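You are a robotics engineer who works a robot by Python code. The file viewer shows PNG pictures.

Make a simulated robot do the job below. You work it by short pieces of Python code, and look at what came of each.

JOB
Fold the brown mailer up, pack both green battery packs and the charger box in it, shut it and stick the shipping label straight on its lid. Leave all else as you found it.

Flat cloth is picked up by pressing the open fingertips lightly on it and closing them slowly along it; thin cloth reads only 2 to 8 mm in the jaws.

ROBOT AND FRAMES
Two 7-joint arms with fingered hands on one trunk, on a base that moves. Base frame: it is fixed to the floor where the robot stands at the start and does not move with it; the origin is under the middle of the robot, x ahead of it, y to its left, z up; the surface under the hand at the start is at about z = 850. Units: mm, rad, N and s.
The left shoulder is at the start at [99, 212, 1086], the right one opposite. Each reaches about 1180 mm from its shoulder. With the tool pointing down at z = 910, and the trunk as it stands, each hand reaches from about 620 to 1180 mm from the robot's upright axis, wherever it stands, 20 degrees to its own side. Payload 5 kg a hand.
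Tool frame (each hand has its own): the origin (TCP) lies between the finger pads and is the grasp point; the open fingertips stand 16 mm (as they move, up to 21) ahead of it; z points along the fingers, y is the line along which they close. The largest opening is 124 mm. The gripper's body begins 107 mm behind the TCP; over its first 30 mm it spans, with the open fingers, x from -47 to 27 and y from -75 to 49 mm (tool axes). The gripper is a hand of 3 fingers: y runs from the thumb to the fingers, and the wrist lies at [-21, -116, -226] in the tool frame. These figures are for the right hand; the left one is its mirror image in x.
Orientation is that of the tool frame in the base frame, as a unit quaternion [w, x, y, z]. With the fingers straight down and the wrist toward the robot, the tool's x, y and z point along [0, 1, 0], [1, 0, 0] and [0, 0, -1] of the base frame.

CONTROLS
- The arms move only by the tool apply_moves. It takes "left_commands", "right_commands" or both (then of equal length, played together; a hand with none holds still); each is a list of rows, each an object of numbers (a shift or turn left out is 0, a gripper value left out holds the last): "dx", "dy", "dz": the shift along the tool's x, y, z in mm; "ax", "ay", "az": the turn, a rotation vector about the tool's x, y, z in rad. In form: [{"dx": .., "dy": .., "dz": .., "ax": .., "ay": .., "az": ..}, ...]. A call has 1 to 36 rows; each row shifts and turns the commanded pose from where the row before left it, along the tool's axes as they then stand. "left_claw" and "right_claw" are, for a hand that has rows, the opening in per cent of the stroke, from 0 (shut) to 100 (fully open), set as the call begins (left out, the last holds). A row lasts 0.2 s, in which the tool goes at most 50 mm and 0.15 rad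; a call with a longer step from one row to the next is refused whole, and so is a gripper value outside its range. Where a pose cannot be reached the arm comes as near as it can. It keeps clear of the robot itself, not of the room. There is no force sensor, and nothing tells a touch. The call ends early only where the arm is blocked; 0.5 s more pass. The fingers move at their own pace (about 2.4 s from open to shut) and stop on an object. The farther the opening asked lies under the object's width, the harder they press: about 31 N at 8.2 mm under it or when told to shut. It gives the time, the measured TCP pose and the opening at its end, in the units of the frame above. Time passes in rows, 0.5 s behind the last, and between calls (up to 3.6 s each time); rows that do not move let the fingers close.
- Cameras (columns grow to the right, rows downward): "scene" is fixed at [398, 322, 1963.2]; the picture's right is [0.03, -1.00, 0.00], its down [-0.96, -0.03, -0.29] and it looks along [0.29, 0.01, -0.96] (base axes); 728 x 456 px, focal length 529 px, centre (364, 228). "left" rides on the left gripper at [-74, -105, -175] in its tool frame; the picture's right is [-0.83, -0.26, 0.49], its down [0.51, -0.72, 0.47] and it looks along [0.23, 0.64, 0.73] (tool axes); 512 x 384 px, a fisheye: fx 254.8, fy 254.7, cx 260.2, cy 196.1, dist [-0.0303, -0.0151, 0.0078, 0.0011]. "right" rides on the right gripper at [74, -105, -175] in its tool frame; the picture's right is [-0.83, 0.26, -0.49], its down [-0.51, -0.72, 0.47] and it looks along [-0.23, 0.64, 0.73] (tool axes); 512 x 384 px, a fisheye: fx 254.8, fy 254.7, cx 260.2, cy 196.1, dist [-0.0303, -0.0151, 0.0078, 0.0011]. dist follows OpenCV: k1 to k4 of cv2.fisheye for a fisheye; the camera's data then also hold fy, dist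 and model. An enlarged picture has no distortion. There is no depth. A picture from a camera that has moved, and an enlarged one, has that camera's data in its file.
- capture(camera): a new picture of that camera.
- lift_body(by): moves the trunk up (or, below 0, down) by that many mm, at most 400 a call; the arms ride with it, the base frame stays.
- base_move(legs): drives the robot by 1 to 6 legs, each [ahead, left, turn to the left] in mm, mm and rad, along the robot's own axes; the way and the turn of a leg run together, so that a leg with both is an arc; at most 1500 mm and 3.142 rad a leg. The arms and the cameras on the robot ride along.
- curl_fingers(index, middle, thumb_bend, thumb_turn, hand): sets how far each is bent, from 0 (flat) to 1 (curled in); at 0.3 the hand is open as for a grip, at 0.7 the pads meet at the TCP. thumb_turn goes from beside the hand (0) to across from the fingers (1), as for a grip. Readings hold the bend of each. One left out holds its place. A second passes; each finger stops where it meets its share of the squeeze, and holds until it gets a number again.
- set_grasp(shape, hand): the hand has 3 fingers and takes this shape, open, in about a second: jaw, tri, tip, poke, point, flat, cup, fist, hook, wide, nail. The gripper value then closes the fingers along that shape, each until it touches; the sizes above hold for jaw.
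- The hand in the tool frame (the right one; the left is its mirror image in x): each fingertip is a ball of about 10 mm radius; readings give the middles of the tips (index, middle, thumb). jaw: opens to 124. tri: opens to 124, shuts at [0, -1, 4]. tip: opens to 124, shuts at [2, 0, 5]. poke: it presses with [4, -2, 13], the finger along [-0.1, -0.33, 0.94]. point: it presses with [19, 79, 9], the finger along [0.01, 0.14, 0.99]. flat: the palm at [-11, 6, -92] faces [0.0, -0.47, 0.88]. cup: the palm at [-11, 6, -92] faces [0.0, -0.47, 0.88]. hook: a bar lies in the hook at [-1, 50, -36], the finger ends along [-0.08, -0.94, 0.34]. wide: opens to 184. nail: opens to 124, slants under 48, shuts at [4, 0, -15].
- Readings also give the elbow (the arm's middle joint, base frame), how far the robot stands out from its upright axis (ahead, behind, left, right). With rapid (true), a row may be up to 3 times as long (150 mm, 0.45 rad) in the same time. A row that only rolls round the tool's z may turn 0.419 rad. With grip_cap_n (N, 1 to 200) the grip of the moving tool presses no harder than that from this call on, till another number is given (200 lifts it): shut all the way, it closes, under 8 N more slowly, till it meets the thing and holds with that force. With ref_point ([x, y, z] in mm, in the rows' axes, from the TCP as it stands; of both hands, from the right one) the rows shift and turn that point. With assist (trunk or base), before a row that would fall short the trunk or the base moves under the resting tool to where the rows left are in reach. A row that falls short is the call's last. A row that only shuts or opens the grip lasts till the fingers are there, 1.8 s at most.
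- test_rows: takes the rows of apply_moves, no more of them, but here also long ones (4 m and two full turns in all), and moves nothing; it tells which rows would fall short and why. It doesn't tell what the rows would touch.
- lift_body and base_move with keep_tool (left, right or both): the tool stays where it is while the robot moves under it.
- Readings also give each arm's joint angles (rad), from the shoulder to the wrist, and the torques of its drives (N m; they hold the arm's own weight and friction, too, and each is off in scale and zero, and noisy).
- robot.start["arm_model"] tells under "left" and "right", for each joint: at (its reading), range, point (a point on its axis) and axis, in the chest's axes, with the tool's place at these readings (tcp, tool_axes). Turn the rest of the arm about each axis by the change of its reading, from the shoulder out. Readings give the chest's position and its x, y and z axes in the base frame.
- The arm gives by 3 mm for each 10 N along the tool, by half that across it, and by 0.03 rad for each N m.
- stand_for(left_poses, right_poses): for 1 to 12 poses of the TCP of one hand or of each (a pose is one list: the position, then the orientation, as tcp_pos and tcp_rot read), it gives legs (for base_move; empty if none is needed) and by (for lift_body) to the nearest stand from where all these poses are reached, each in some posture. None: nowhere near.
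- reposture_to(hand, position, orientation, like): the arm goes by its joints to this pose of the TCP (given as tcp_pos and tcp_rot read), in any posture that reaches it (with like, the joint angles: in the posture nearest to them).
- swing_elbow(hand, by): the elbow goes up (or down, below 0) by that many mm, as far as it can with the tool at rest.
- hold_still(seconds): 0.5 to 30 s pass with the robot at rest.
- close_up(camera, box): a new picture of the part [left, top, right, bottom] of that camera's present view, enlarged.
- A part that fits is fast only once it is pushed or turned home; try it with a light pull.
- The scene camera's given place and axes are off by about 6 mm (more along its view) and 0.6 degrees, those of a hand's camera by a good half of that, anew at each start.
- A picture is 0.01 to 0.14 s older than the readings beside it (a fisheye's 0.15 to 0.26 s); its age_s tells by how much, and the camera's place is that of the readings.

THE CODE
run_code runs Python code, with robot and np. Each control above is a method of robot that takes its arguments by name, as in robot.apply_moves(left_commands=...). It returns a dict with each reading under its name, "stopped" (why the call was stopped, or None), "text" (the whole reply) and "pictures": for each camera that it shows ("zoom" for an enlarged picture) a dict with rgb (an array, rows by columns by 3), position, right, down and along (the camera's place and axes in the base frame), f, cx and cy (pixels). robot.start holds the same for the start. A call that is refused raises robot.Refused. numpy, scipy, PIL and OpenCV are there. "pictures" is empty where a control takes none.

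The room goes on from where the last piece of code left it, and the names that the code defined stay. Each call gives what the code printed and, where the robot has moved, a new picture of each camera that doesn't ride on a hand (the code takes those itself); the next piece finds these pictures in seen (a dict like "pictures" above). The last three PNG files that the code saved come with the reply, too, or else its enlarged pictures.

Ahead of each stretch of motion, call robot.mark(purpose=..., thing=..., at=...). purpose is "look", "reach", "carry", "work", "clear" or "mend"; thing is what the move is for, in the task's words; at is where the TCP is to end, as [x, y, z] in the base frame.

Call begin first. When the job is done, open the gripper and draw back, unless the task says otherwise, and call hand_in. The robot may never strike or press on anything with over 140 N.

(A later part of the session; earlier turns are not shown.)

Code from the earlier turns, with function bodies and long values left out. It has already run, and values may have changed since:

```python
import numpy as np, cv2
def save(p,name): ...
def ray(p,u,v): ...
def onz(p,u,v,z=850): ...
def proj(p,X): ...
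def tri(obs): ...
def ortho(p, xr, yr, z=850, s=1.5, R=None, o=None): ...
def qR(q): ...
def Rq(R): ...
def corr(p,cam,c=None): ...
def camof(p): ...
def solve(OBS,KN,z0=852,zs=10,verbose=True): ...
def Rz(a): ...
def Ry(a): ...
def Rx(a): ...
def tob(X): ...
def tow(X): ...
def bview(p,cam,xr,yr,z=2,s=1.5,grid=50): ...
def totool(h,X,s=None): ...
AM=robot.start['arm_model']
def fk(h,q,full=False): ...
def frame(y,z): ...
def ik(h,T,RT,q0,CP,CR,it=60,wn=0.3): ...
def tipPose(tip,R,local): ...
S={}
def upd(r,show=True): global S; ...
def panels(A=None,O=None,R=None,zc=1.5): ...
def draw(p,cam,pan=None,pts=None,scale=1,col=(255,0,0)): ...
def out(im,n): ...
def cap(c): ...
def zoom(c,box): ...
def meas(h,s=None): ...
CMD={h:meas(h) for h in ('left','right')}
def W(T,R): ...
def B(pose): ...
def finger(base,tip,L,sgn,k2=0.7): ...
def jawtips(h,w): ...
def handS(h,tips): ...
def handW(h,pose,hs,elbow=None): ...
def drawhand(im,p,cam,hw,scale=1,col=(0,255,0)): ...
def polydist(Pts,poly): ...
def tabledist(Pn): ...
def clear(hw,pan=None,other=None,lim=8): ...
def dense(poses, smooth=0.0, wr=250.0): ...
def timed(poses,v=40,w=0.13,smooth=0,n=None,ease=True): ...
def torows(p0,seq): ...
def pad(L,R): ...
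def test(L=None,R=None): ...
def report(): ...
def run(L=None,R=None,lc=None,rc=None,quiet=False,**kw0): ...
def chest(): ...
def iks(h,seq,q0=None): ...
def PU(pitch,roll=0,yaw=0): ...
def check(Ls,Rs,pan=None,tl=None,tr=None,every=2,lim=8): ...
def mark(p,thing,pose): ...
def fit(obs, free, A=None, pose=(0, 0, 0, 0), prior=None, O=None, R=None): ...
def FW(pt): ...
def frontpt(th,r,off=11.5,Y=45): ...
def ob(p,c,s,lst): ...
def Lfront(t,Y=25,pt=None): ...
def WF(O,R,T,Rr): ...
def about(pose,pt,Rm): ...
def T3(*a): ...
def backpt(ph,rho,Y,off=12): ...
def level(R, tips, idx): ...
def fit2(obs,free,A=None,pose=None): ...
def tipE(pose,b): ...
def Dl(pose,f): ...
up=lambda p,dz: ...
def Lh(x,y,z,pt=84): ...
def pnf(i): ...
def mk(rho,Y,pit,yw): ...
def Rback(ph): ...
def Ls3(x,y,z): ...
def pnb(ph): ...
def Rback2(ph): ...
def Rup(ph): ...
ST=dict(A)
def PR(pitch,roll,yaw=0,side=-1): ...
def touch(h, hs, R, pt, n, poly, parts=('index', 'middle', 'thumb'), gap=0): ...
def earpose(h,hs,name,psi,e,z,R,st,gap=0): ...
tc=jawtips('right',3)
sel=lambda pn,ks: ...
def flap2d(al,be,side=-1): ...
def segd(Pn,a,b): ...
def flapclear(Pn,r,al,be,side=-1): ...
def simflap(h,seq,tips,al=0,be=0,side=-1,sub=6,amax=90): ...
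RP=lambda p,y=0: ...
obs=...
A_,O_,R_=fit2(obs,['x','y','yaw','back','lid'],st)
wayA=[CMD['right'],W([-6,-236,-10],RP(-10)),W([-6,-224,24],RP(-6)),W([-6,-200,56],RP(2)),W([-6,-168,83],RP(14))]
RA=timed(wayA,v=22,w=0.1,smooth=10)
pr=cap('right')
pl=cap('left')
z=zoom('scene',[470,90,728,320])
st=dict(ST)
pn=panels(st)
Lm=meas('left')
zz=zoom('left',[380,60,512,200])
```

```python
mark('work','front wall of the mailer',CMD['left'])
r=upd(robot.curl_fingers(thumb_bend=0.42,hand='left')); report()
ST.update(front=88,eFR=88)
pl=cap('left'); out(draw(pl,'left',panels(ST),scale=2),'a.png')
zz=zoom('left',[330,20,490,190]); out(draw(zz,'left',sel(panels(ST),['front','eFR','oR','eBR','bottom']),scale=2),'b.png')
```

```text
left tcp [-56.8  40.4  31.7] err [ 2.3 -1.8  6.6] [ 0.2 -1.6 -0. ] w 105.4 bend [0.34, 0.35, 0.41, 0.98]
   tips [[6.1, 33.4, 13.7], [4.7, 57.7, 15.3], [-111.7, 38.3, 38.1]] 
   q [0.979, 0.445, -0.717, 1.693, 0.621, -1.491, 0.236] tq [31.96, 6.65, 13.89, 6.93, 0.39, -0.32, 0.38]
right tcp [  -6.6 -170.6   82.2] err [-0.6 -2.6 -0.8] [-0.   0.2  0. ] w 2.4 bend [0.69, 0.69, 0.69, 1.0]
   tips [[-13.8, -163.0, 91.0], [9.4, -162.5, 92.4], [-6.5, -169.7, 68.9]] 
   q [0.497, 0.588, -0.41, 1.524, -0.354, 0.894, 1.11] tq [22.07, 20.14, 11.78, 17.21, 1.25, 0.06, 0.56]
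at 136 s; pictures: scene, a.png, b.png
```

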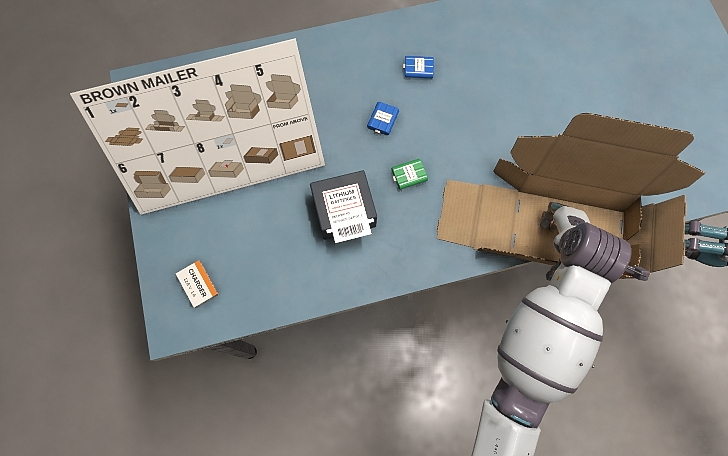

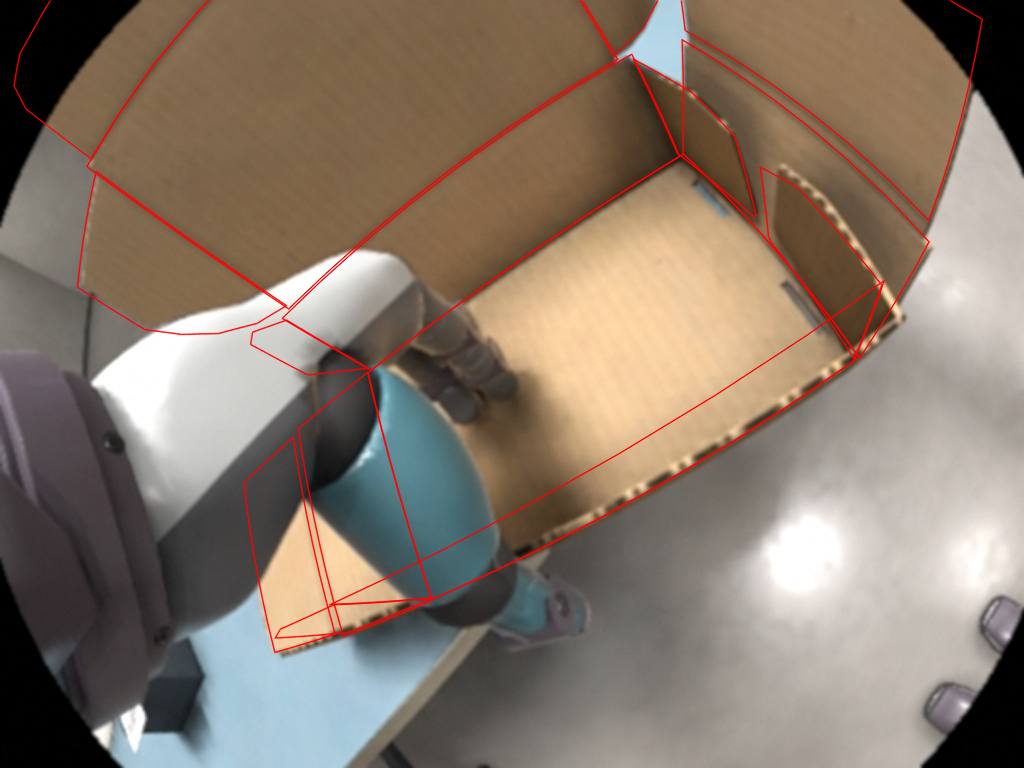

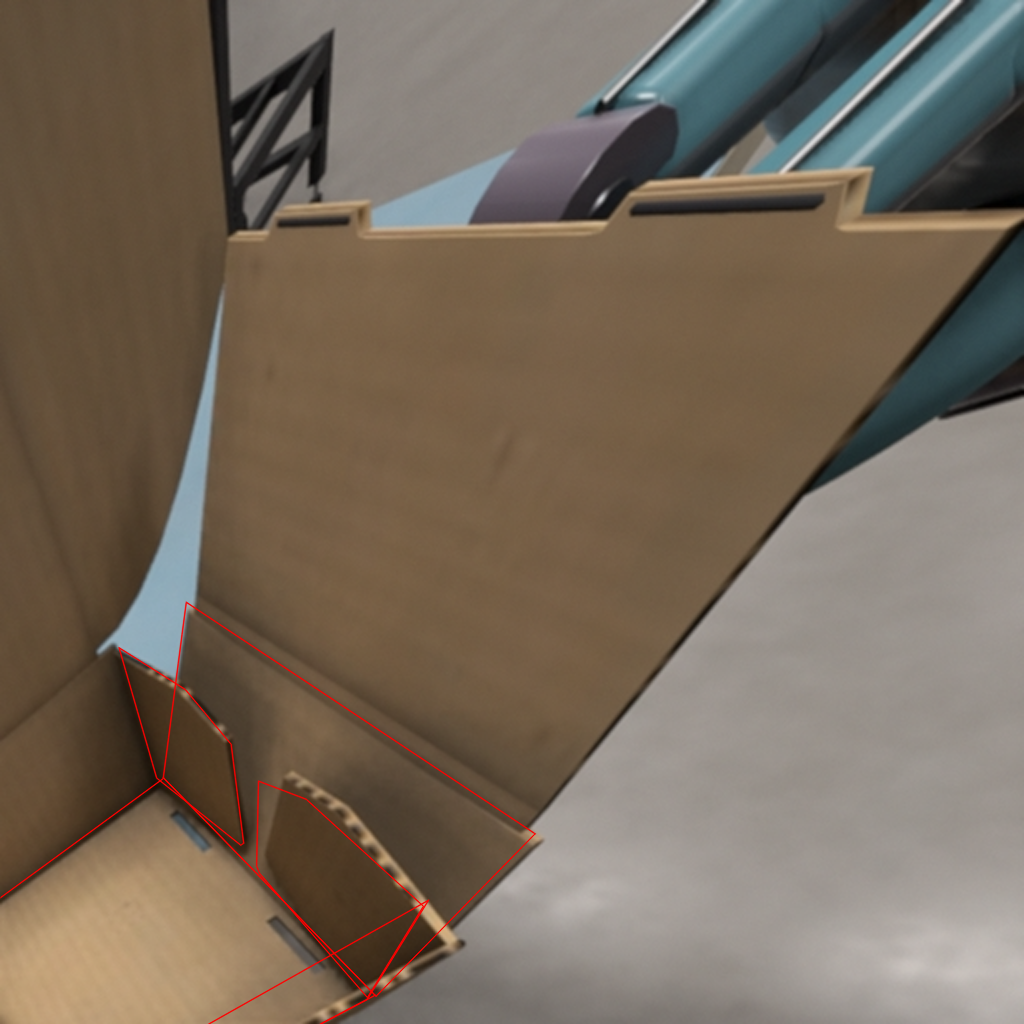

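```python
r=upd(robot.curl_fingers(thumb_bend=0.565,hand='left')); report()
pl=cap('left'); out(draw(pl,'left',panels(ST),scale=2),'a.png')
zz=zoom('left',[330,20,490,190]); out(draw(zz,'left',sel(panels(ST),['front','eFR','oR','eBR','bottom']),scale=2),'b.png')
```

```text
left tcp [-56.9  40.6  31.9] err [ 2.3 -1.6  6.8] [ 0.4 -2.  -0.1] w 71.3 bend [0.35, 0.31, 0.55, 0.98]
   tips [[6.2, 33.6, 14.4], [11.3, 58.8, 15.6], [-77.7, 33.7, 33.5]] 
   q [0.976, 0.447, -0.716, 1.696, 0.618, -1.485, 0.236] tq [30.86, 7.1, 13.56, 6.97, 0.43, -0.12, 0.56]
right tcp [  -6.5 -170.5   82.2] err [-0.5 -2.5 -0.8] [-0.   0.2  0. ] w 3.4 bend [0.69, 0.69, 0.69, 1.0]
   tips [[-15.5, -163.3, 92.0], [9.5, -162.4, 92.4], [-6.5, -169.6, 68.9]] 
   q [0.497, 0.588, -0.41, 1.524, -0.354, 0.894, 1.11] tq [21.13, 19.52, 11.96, 17.82, 1.29, 0.33, 0.56]
at 137 s; pictures: scene, a.png, b.png
```

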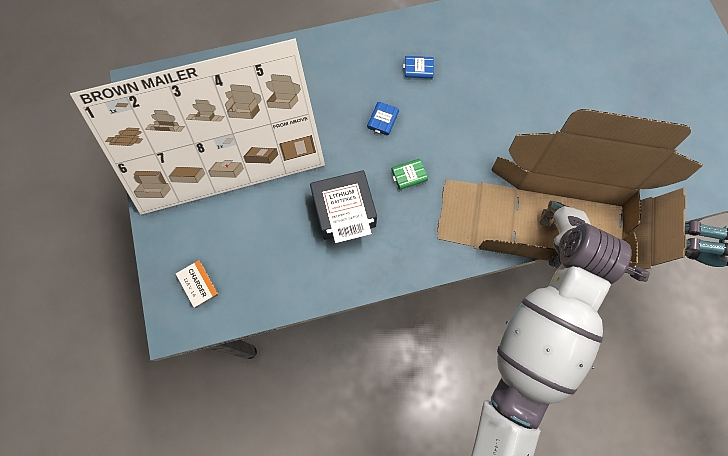

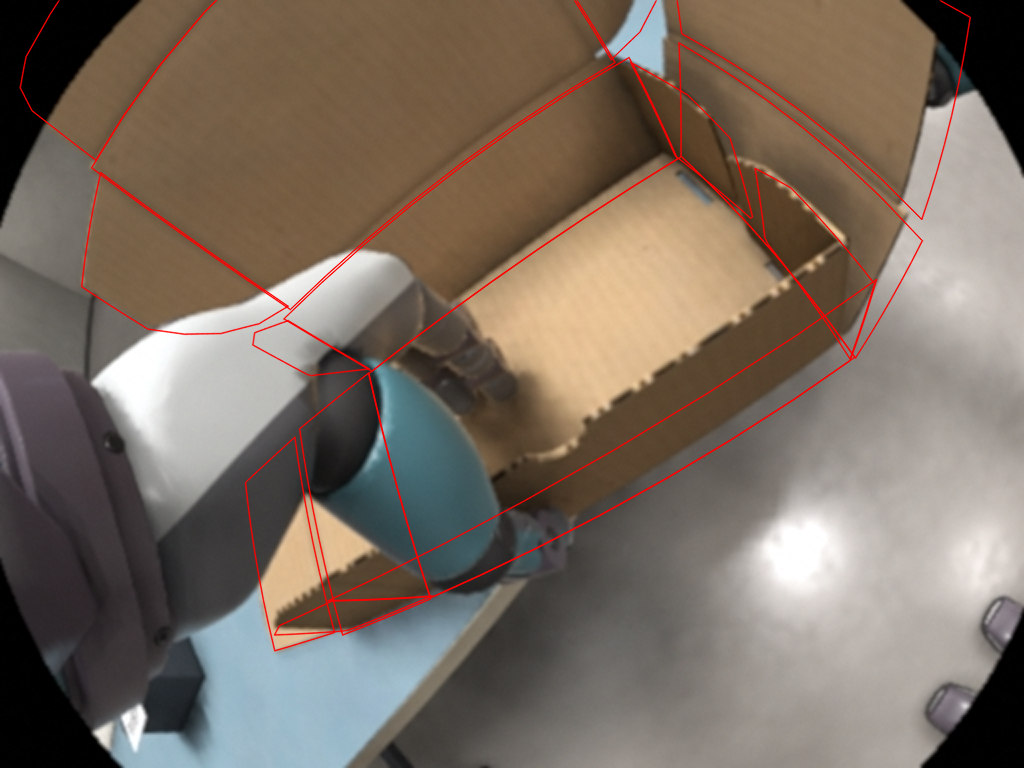

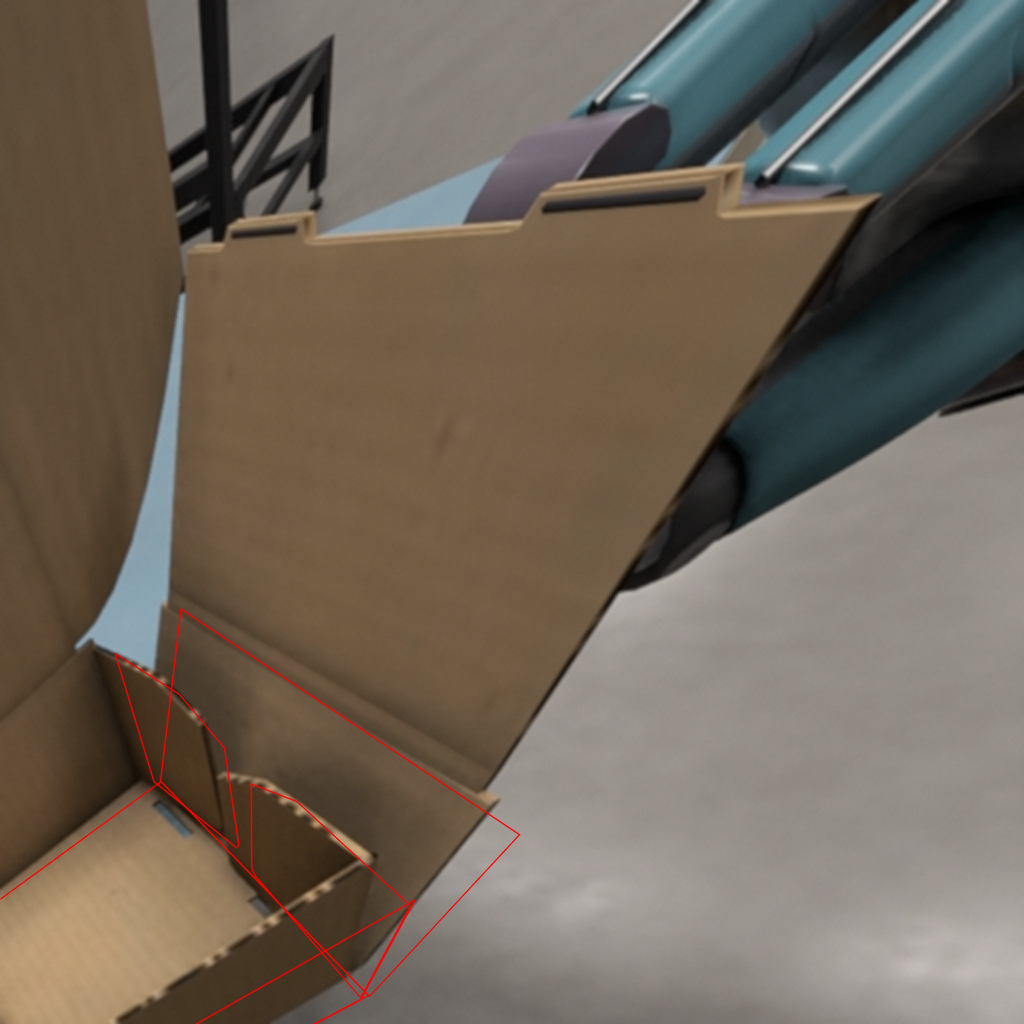

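```python
z=zoom('scene',[470,90,728,320]); out(draw(z,'scene',None,scale=2),'a.png')
pr=cap('right'); out(draw(pr,'right',None,scale=2),'c.png')
zl=zoom('left',[300,20,480,200]); out(draw(zl,'left',None,scale=1),'b.png'); print(zl['rgb'].shape)
```

```text
(512, 512, 3)
at 137 s; pictures: a.png, c.png, b.png
```

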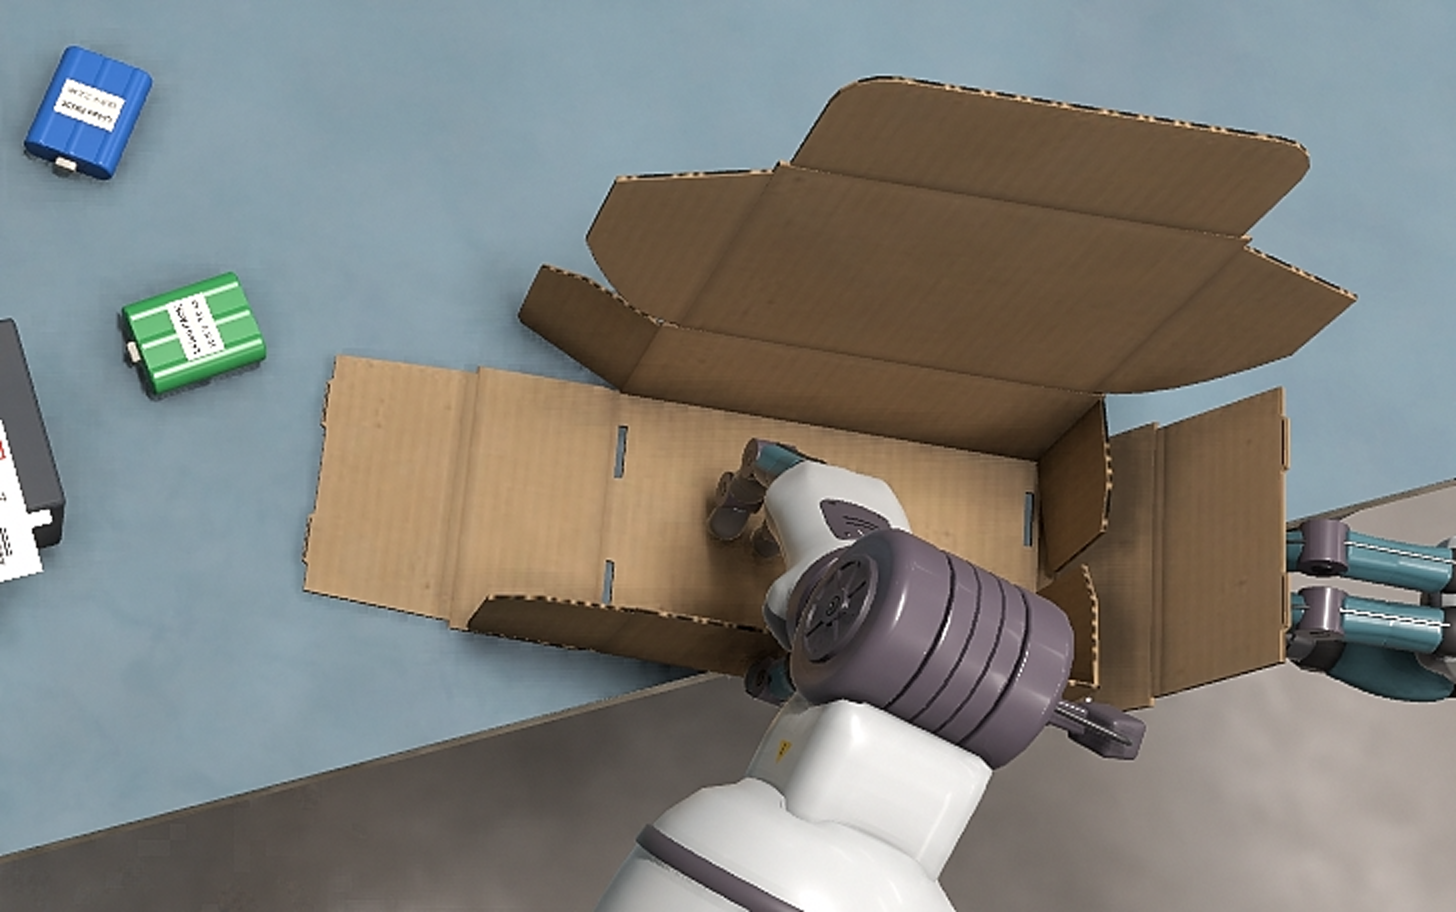

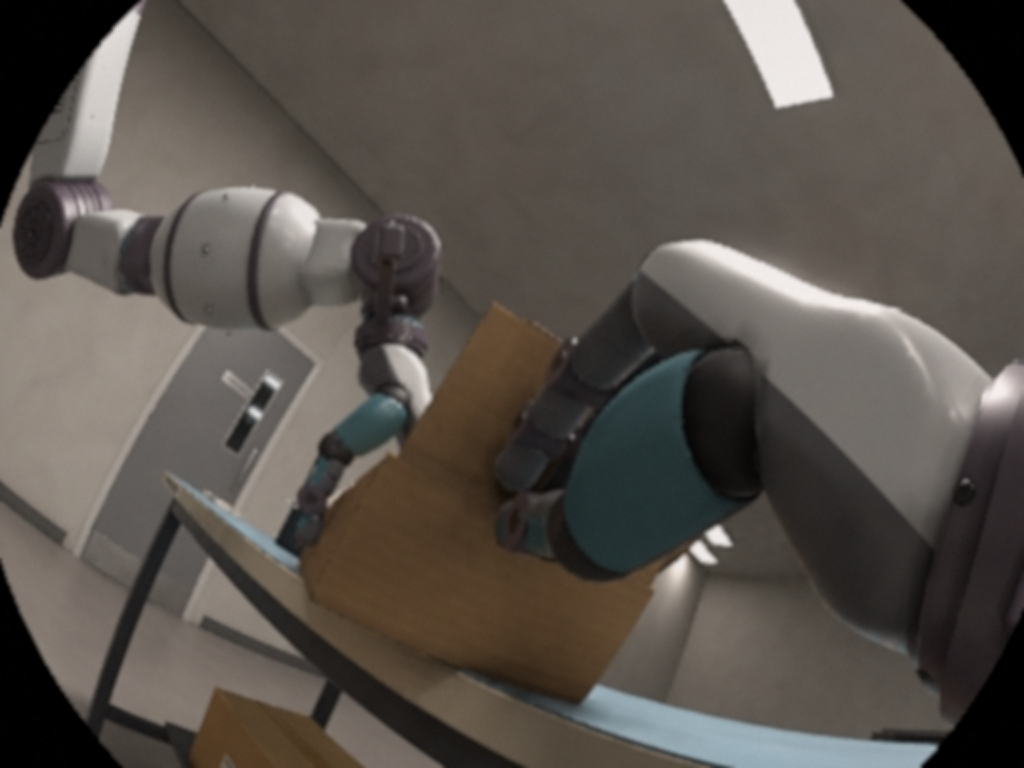

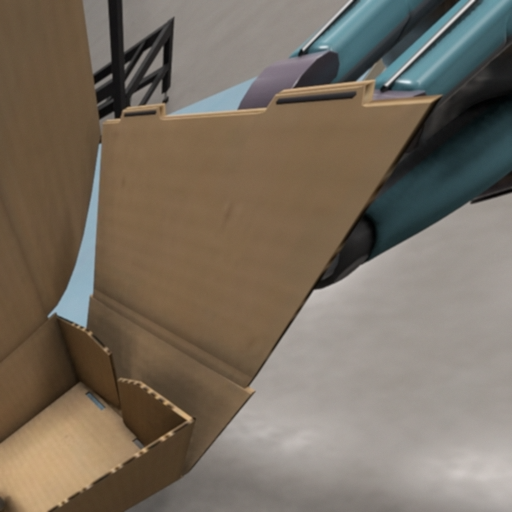

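```python
obs=ob(z,'scene',2,[('iL',3,304,590),('iL',2,337,355),('oL',2,479,368),('oL',3,450,627),('iR',2,1281,388),('iR',3,1283,661),('oR',2,1157,423),('oR',3,1153,705),('eBL',3,543,266),('lid',2,782,164),('lid',3,1250,239),('front',3,1096,684),('eFR',3,1085,567),('bottom',1,1038,460)])
obs+=ob(zl,'left',1,[('front',3,191,421),('iR',3,440,97),('iR',2,102,122),('oR',3,253,391),('oR',2,91,297),('bottom',1,82,380),('back',3,56,317)])
A_,O_,R_=fit2(obs,['x','y','yaw','back','lid','front','oR','iR','eFR'],ST)
BO,BR=O_,R_; ST.update(A_); report()
out(draw(z,'scene',panels(ST),scale=2),'a.png'); out(draw(zl,'left',panels(ST),scale=2),'b.png')
```

```text
{'x': 8.7, 'y': 2.4, 'yaw': 1.8, 'back': 86.3, 'lid': -6.3, 'front': 92.7, 'oR': 69.4, 'iR': 7.5, 'eFR': 88.3} res [1.  0.9 0.3 1.  1.1 1.7 1.4 1.2 1.1 1.4 0.5 2.2 0.2 2.3 2.1 2.2 0.7 1.7 2.  2.5 1.3]
left tcp [-64.4  40.2  31.9] err [ 2.3 -1.7  6.8] [ 0.4 -2.1 -0.1] w 71.3 bend [0.35, 0.31, 0.55, 0.98]
   tips [[-1.6, 31.2, 14.4], [4.4, 56.2, 15.6], [-85.4, 33.9, 33.5]] 
   q [0.976, 0.447, -0.716, 1.696, 0.618, -1.485, 0.236] tq [30.86, 7.1, 13.56, 6.97, 0.43, -0.12, 0.56]
right tcp [ -20.5 -172.4   82.2] err [-0.6 -2.4 -0.8] [-0.   0.2  0. ] w 3.4 bend [0.69, 0.69, 0.69, 1.0]
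   tips [[-29.3, -164.9, 92.0], [-4.2, -164.8, 92.4], [-20.4, -171.5, 68.9]] 
   q [0.497, 0.588, -0.41, 1.524, -0.354, 0.894, 1.11] tq [21.13, 19.52, 11.96, 17.82, 1.29, 0.33, 0.56]
at 137 s; pictures: a.png, b.png
```

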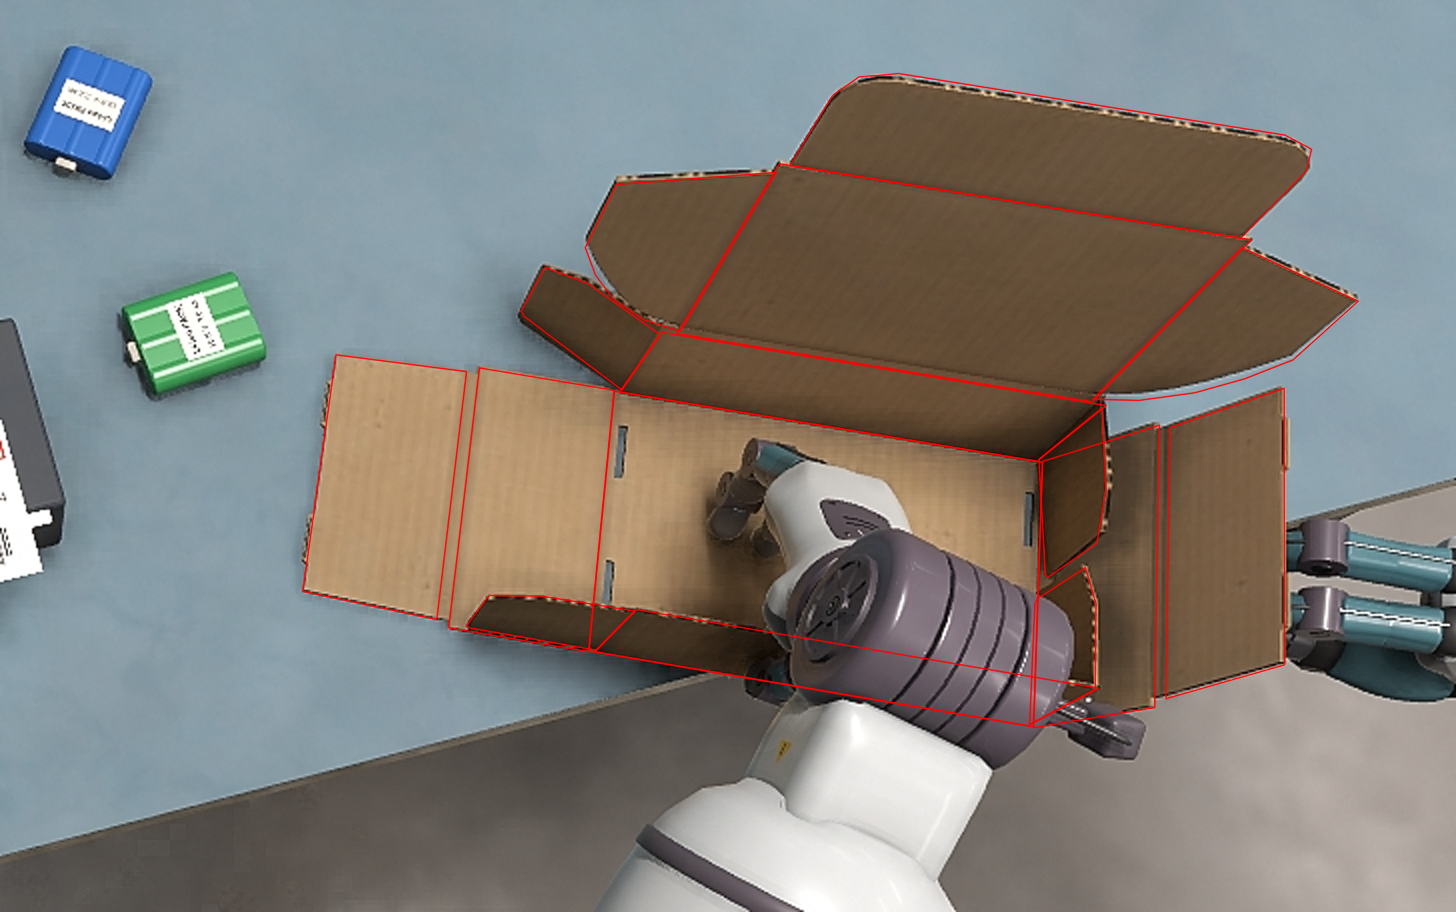

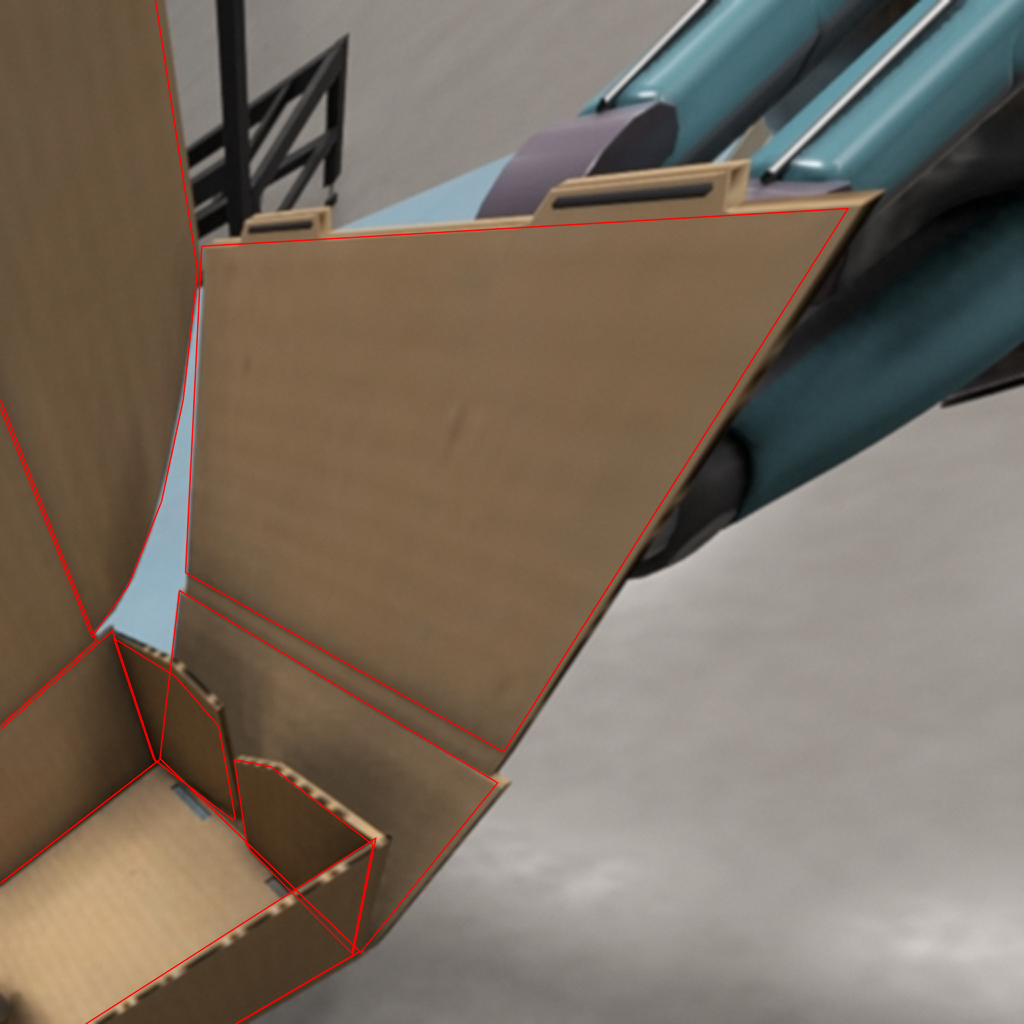

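```python
r=upd(robot.curl_fingers(thumb_bend=0.543,hand='left')); report()
ST.update(back=84,lid=-3,front=88)
zl=zoom('left',[300,20,480,200]); out(draw(zl,'left',sel(panels(ST),['front','eFR','oR','iR','eBR','bottom']),scale=2),'b.png')
```

```text
left tcp [-64.3  40.3  31.5] err [ 2.3 -1.6  6.4] [ 0.3 -1.8 -0.1] w 71.6 bend [0.35, 0.31, 0.61, 0.98]
   tips [[-2.9, 32.7, 14.4], [4.4, 56.3, 14.9], [-86.6, 33.3, 33.6]] 
   q [0.976, 0.447, -0.716, 1.695, 0.618, -1.485, 0.234] tq [31.32, 7.4, 14.51, 7.56, 0.47, -0.3, 0.5]
right tcp [ -20.6 -172.3   82.3] err [-0.7 -2.4 -0.7] [-0.   0.2  0. ] w 3.0 bend [0.69, 0.69, 0.69, 1.0]
   tips [[-28.4, -165.2, 92.0], [-4.4, -164.7, 92.5], [-20.5, -171.4, 69.0]] 
   q [0.497, 0.588, -0.41, 1.524, -0.354, 0.894, 1.11] tq [21.66, 19.25, 11.89, 17.43, 1.21, 0.0, 0.57]
at 138 s; pictures: scene, b.png
```

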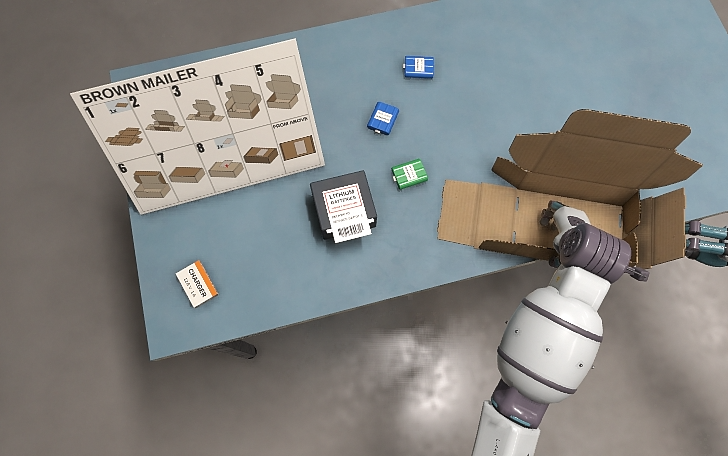

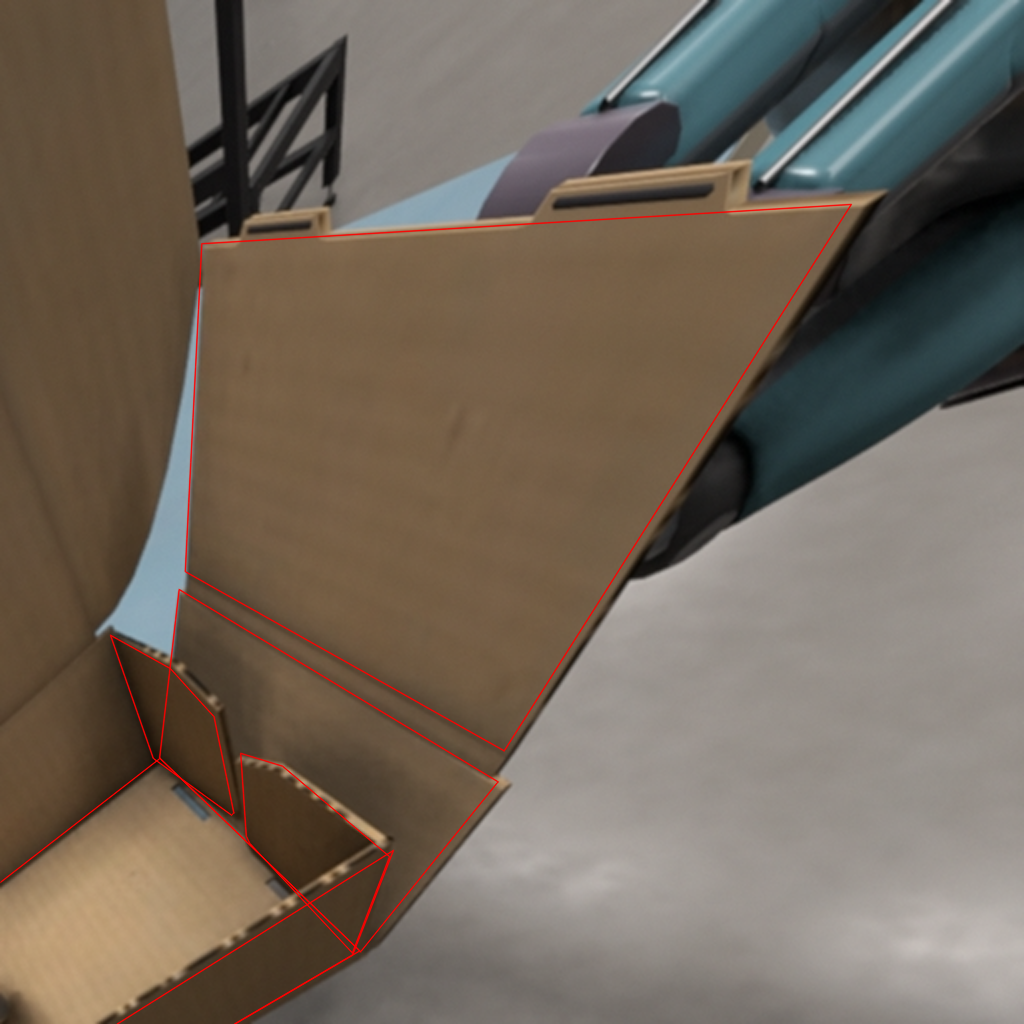

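```python
r=upd(robot.curl_fingers(thumb_bend=0.522,hand='left')); report()
zl=zoom('left',[300,20,480,200]); out(draw(zl,'left',sel(panels(ST),['front','eFR','oR','iR','eBR','bottom']),scale=2),'b.png')
def jt(h,w):
    m=1 if h=='right' else -1; zz=4+5.5*np.sin(np.pi*np.clip(w,0,124)/124)
    return np.array([[8.5*m,w/2+9.5,zz],[-16*m,w/2+9.5,zz+1],[0,-w/2-10.5,zz-1]])
def fingerPose(h,Y,Z,pitch,w,X=-4):
    # box-frame pose with the two fingertips' centres at (Y,Z); Y is given for the right side and mirrored for the left hand
    side=-1 if h=='right' else 1
    Rm=PR(pitch,180,0,side); tp=jt(h,w); c=(tp[0]+tp[1])/2; T=np.array([0,Y*(-side),Z])-Rm@c; T[0]=X
    return T,Rm
def onflap(be,e,al=90):
    f=flap2d(al,be); d=(f[3]-f[2])/75; n=np.array([-d[1],d[0]])
    return f[2]+d*e+n*11.5
for be in (0,20,45,70,90,120,150,170,180): print(be,onflap(be,30).round(0),onflap(be,55).round(0))
```

```text
left tcp [-64.5  40.2  31.4] err [ 2.1 -1.6  6.3] [ 0.2 -1.7 -0.1] w 84.5 bend [0.35, 0.31, 0.5, 0.98]
   tips [[-1.8, 31.3, 14.0], [3.4, 56.1, 16.1], [-99.7, 35.8, 35.9]] 
   q [0.977, 0.445, -0.716, 1.693, 0.621, -1.487, 0.236] tq [31.08, 7.65, 13.66, 7.37, 0.56, -0.43, 0.37]
right tcp [ -20.2 -172.3   82.1] err [-0.3 -2.4 -0.9] [-0.   0.2 -0.1] w 3.0 bend [0.69, 0.69, 0.69, 1.0]
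   tips [[-28.7, -164.4, 91.6], [-3.9, -164.8, 92.3], [-20.1, -171.4, 68.8]] 
   q [0.497, 0.588, -0.41, 1.524, -0.354, 0.894, 1.11] tq [21.38, 18.9, 11.31, 17.74, 1.15, 0.3, 0.57]
0 [-132.  116.] [-132.  140.]
20 [-120.  118.] [-112.  141.]
45 [-105.  114.] [-88. 132.]
70 [-93. 105.] [-69. 114.]
90 [-86.  95.] [-61.  95.]
120 [-83.  77.] [-62.  64.]
150 [-89.  60.] [-77.  38.]
170 [-97.  52.] [-93.  27.]
180 [-102.   48.] [-102.   24.]
at 140 s; pictures: scene, b.png
```

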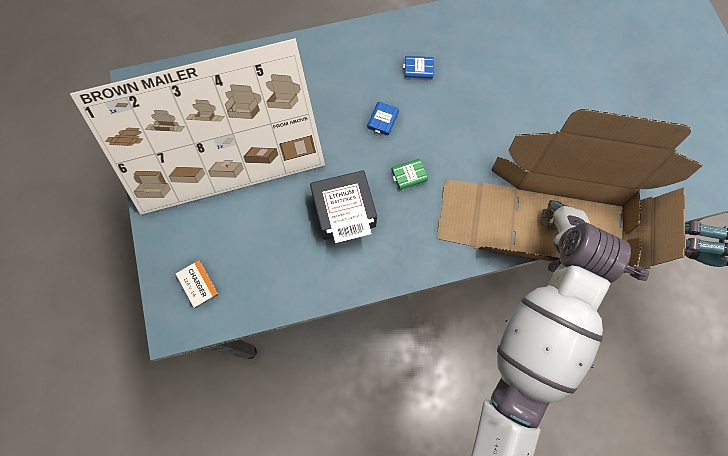

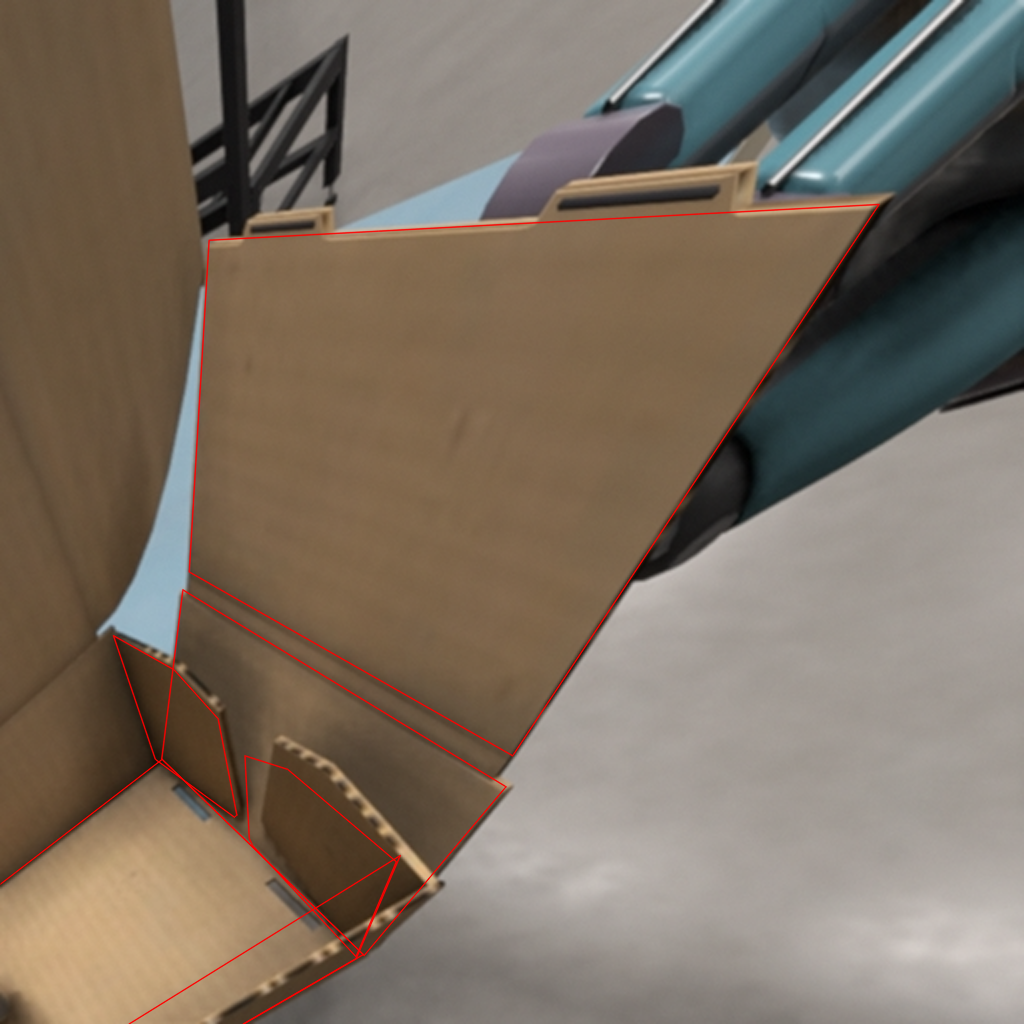

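```python
KB=[(-165,92,14,3),(-150,103,16,3),(-135,112,19,3),(-124,118,22,13),(-114,122,25,23),(-105,124,28,33),(-97,124,33,43),(-88,121,39,53),(-80,115,46,58),(-73,106,54,58),(-68,95,62,58),(-65,83,71,58),(-65,71,79,58)]
KC=[(-69,60,83,50),(-75,51,86,41),(-83,43,88,32),(-92,38,89,22),(-100,35,90,12),(-102.5,34,90,9)]
K=KB+KC
PB=[W(*fingerPose('right',*k,X=(-20+16*min(1,i/4)))) for i,k in enumerate(K)]
ws=[k[3] for k in K]
o=simflap('right',PB,lambda s:jt('right',np.interp(s,range(len(ws)),ws)),al=69,be=8)
for i,(p,k) in enumerate(zip(PB,K)):
    T_,R_=B(p); tp=jt('right',k[3]); q=iks('right',PB)[i]
    hw=handW('right',p,handS('right',tp),q[3])
    print(i,'thumb',(T_+R_@tp[2]).round(0),'mg',round(q[2],2),clear(hw,sel(panels(ST),['front','back','lid','wR','flap','bottom']),handW('left',meas('left'),handS('left',S['left_fingertips']),S['left_elbow']) if 'left_elbow' in S else None,lim=15))
print([k for k in S.keys()])
```

```text
0 [ -20. -172.   83.] al 69 be 10 gap -0.0 middle_tip#29 on inner 0.19
1 [ -16. -158.   94.] al 74 be 28 gap -0.4 middle_tip#29 on inner 0.25
2 [ -12. -143.  103.] al 80 be 32 gap -0.4 middle_tip#29 on inner 0.34
3 [  -8. -136.  106.] al 85 be 32 gap 0.2 thumb_tip#44 on strip 1.00
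4 [  -4. -130.  106.] al 88 be 32 gap -0.7 thumb_tip#44 on strip 0.38
5 [  -4. -125.  105.] al 90 be 36 gap -1.3 thumb_tip#44 on outer 0.99
6 [  -4. -122.  103.] al 90 be 44 gap -0.3 middle_tip#29 on inner 0.57
7 [  -4. -118.   99.] al 88 be 58 gap -0.1 middle_tip#29 on inner 0.63
8 [  -4. -115.   95.] al 86 be 72 gap 0.4 thumb_tip#44 on outer 0.80
9 [  -4. -110.   91.] al 86 be 82 gap -0.6 middle_tip#29 on inner 0.71
10 [  -4. -107.   86.] al 85 be 96 gap -0.1 thumb_tip#44 on outer 0.77
11 [  -4. -105.   80.] al 83 be 108 gap -0.4 thumb_tip#44 on outer 0.77
12 [  -4. -105.   73.] al 81 be 120 gap 0.3 middle_tip#29 on inner 0.84
13 [  -4. -104.   65.] al 83 be 130 gap -0.2 thumb_tip#44 on outer 0.69
14 [  -4. -106.   58.] al 85 be 140 gap -0.7 thumb_tip#44 on outer 0.62
15 [  -4. -109.   51.] al 86 be 152 gap -0.5 middle_tip#29 on inner 0.69
16 [  -4. -113.   45.] al 87 be 164 gap -0.5 middle_tip#29 on inner 0.65
17 [  -4. -115.   41.] al 90 be 176 gap -0.6 middle_tip#29 on inner 0.60
18 [  -4. -116.   40.] al 89 be 178 gap -1.6 thumb_tip#44 on outer 0.44
0 thumb [ -20. -172.   70.] mg 1.0 
1 thumb [ -16. -158.   81.] mg 0.99 
2 thumb [ -12. -144.   91.] mg 0.96 
3 thumb [  -8. -138.   88.] mg 0.94 
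4 thumb [  -4. -134.   84.] mg 0.93 
5 thumb [  -4. -131.   78.] mg 0.91 
6 thumb [  -4. -133.   72.] mg 0.88 
7 thumb [  -4. -135.   65.] mg 0.85 
8 thumb [  -4. -137.   62.] mg 0.82 
9 thumb [  -4. -137.   61.] mg 0.8 
10 thumb [  -4. -138.   60.] mg 0.79 
11 thumb [  -4. -139.   59.] mg 0.57 
12 thumb [  -4. -142.   58.] mg 0.33 
13 thumb [  -4. -139.   53.] mg 0.23 
14 thumb [  -4. -136.   48.] mg 0.17 
15 thumb [  -4. -135.   43.] mg 0.12 
16 thumb [  -4. -134.   39.] mg 0.09 
17 thumb [  -4. -132.   36.] mg 0.06 
18 thumb [  -4. -131.   35.] mg 0.05 
['stopped', 'text', 'time_s', 'left_tcp_pos', 'left_tcp_rot', 'left_gripper_width', 'left_shape', 'left_bend', 'left_fingertips', 'left_joint angles', 'left_joint torques', 'left_elbow', 'right_tcp_pos', 'right_tcp_rot', 'right_gripper_width', 'right_shape', 'right_bend', 'right_fingertips', 'right_joint angles', 'right_joint torques', 'right_elbow', 'trunk travel left (down, up)', 'robot x, y, heading', 'stands out', 'chest position', 'chest axes', 'pictures']
at 140 s; pictures: none, as the robot has not moved
```

```python
KB=[(-150,103,16,3),(-135,112,19,3),(-124,118,22,13),(-114,122,25,23),(-106,123,28,33),(-97,123,33,43),(-87,120,39,54),(-79,114,46,54),(-72,105,53,54),(-67,94,60,54),(-64,83,67,54),(-63,72,73,54)]
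KC=[(-68,61,76,47),(-75,52,78,38),(-83,44,79,29),(-92,39,80,20),(-100,36,80,12),(-102.5,35,80,9)]
K=KB+KC
PB=[W(*fingerPose('right',*k,X=(-16+12*min(1,i/3)))) for i,k in enumerate(K)]
ws=[k[3] for k in K]
o=simflap('right',PB,lambda s:jt('right',np.interp(s,range(len(ws)),ws)),al=76,be=14)
Q=iks('right',PB)
for i in (8,11,14,17): print(Q[i][0].round(2),round(Q[i][2],2),tob(Q[i][3]).round(0))
print(AM['right']['range'])
test(None,PB)
```

```text
0 [ -16. -158.   94.] al 76 be 20 gap -0.1 middle_tip#29 on inner 0.25
1 [ -12. -143.  103.] al 80 be 32 gap -0.4 middle_tip#29 on inner 0.34
2 [  -8. -136.  106.] al 85 be 32 gap 0.2 thumb_tip#44 on strip 1.00
3 [  -4. -130.  106.] al 88 be 32 gap -0.7 thumb_tip#44 on strip 0.38
4 [  -4. -126.  104.] al 90 be 36 gap -0.3 thumb_tip#44 on outer 0.98
5 [  -4. -122.  102.] al 90 be 46 gap 0.1 thumb_tip#44 on outer 0.90
6 [  -4. -118.   98.] al 88 be 60 gap 0.1 thumb_tip#44 on outer 0.81
7 [  -4. -112.   96.] al 89 be 68 gap -0.3 thumb_tip#44 on outer 0.81
8 [  -4. -107.   91.] al 90 be 78 gap -0.6 middle_tip#29 on inner 0.64
9 [  -4. -104.   84.] al 90 be 92 gap -0.7 thumb_tip#44 on outer 0.74
10 [  -4. -101.   78.] al 90 be 104 gap 0.2 thumb_tip#44 on outer 0.70
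11 [  -4. -101.   71.] al 88 be 116 gap -0.1 thumb_tip#44 on outer 0.66
12 [  -4. -102.   62.] al 88 be 128 gap -0.7 thumb_tip#44 on outer 0.59
13 [  -4. -105.   55.] al 90 be 140 gap -0.5 thumb_tip#44 on outer 0.52
14 [  -4. -108.   47.] al 90 be 152 gap -1.1 thumb_tip#44 on outer 0.45
15 [  -4. -112.   43.] al 89 be 164 gap -1.4 thumb_tip#44 on outer 0.42
16 [  -4. -116.   39.] al 89 be 174 gap -1.5 index_tip#14 on inner 0.59
17 [  -4. -117.   38.] al 89 be 178 gap -1.7 thumb_tip#44 on outer 0.39
[ 1.26  0.91 -1.33  1.71 -0.68  0.33  1.78] 0.81 [-152. -732.  302.]
[ 1.87  0.78 -2.07  1.71 -0.86  0.2   2.27] 0.5 [ -86. -654.  463.]
[ 1.99  0.69 -2.26  1.68 -0.75  0.17  2.24] 0.31 [ -77. -615.  502.]
[ 2.01  0.68 -2.31  1.68 -0.63  0.16  2.14] 0.26 [ -77. -610.  509.]
[[-1.15192, 2.96706], [-0.40143, 2.56563], [-2.56563, 2.56563], [0.03491, 2.51327], [-2.86234, 2.86234], [-2.00713, 2.00713], [-3.00197, 3.00197]]
every row is in reach
right fingertips at the last pose, as now bent (base frame): [[718.0, -233.0, 884.0], [743.0, -235.0, 885.0], [724.0, -258.0, 881.0]]
at 140 s; pictures: scene
```

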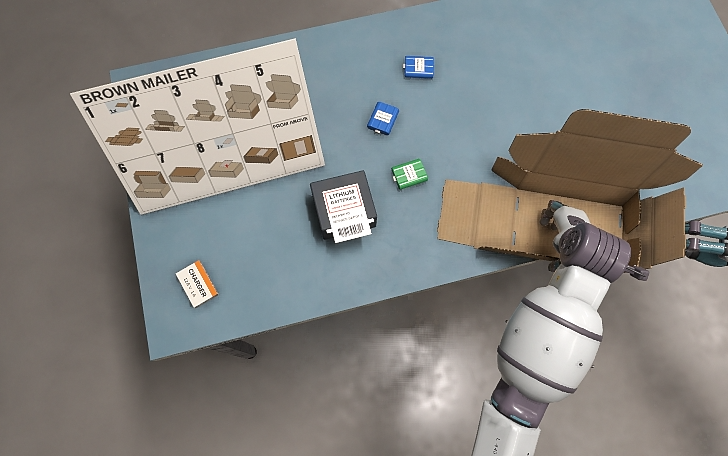

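```python
K1=[(-156,101,16,13),(-142,111,20,23),(-126,120,25,33),(-111,124,29,43),(-99,124,33,53),(-88,120,39,54),(-80,114,46,54)]
P1=[W(*fingerPose('right',*k,X=(-17+13*min(1,i/3)))) for i,k in enumerate(K1)]
ws=[k[3] for k in K1]
o=simflap('right',P1,lambda s:jt('right',np.interp(s,range(len(ws)),ws)),al=74,be=12)
Lc=CMD['left']; Ls=[(Lc[0]+BR@[d,0,0],Lc[1]) for d in (5,9.5)]
mark('work','right side wall of the mailer',P1[-1])
run(Ls,P1,rc=54/1.24)
st=dict(ST); st.update(oR=89,iR=68,eBR=90,eFR=90)
zl=zoom('left',[280,20,480,220]); out(draw(zl,'left',sel(panels(st),['front','eFR','oR','iR','eBR','bottom']),scale=2),'b.png')
z=zoom('scene',[470,90,728,320]); out(draw(z,'scene',panels(st),scale=2),'a.png')
pr=cap('right'); out(draw(pr,'right',sel(panels(st),['front','oR','iR']),scale=2),'c.png')
```

```text
0 [ -17. -166.   87.] al 74 be 14 gap 0.0 middle_tip#29 on inner 0.25
1 [ -13. -156.   94.] al 77 be 30 gap -0.2 middle_tip#29 on inner 0.33
2 [  -8. -145.  100.] al 77 be 48 gap 0.0 middle_tip#29 on inner 0.48
3 [  -4. -134.  101.] al 82 be 50 gap 0.6 middle_tip#29 on inner 0.56
4 [  -4. -127.   99.] al 83 be 58 gap -0.2 thumb_tip#44 on outer 0.83
5 [  -4. -119.   98.] al 87 be 62 gap -0.0 thumb_tip#44 on outer 0.81
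6 [  -4. -113.   96.] al 89 be 68 gap 0.3 middle_tip#29 on inner 0.63
["left joints allow a turn about the tool's z of: [3.142, -1.222]", "right joints allow a turn about the tool's z of: [3.316, -4.538]"]
left tcp [-56.5  38.   31. ] err [ 0.6 -3.9  5.9] [ 0.1 -1.7 -0.1] w 83.8 bend [0.35, 0.32, 0.47, 0.97]
   tips [[3.9, 29.3, 13.3], [10.1, 54.0, 13.9], [-91.9, 32.0, 33.1]] 
   q [0.988, 0.431, -0.717, 1.667, 0.621, -1.482, 0.229] tq [31.31, 6.9, 12.93, 6.72, 0.33, 0.1, 0.43]
right tcp [  -4.9 -116.    95. ] err [-0.9 -2.8 -0.8] [0.  0.1 0.1] w 54.6 bend [0.53, 0.52, 0.53, 1.0]
   tips [[-12.8, -86.2, 116.9], [11.6, -85.2, 116.8], [-4.7, -140.9, 66.3]] 
   q [0.965, 0.86, -0.962, 1.693, -0.764, 0.449, 1.73] tq [26.0, 17.83, 17.28, 11.65, 0.9, -0.85, 0.58]
at 142 s; pictures: scene, b.png, a.png, c.png
```

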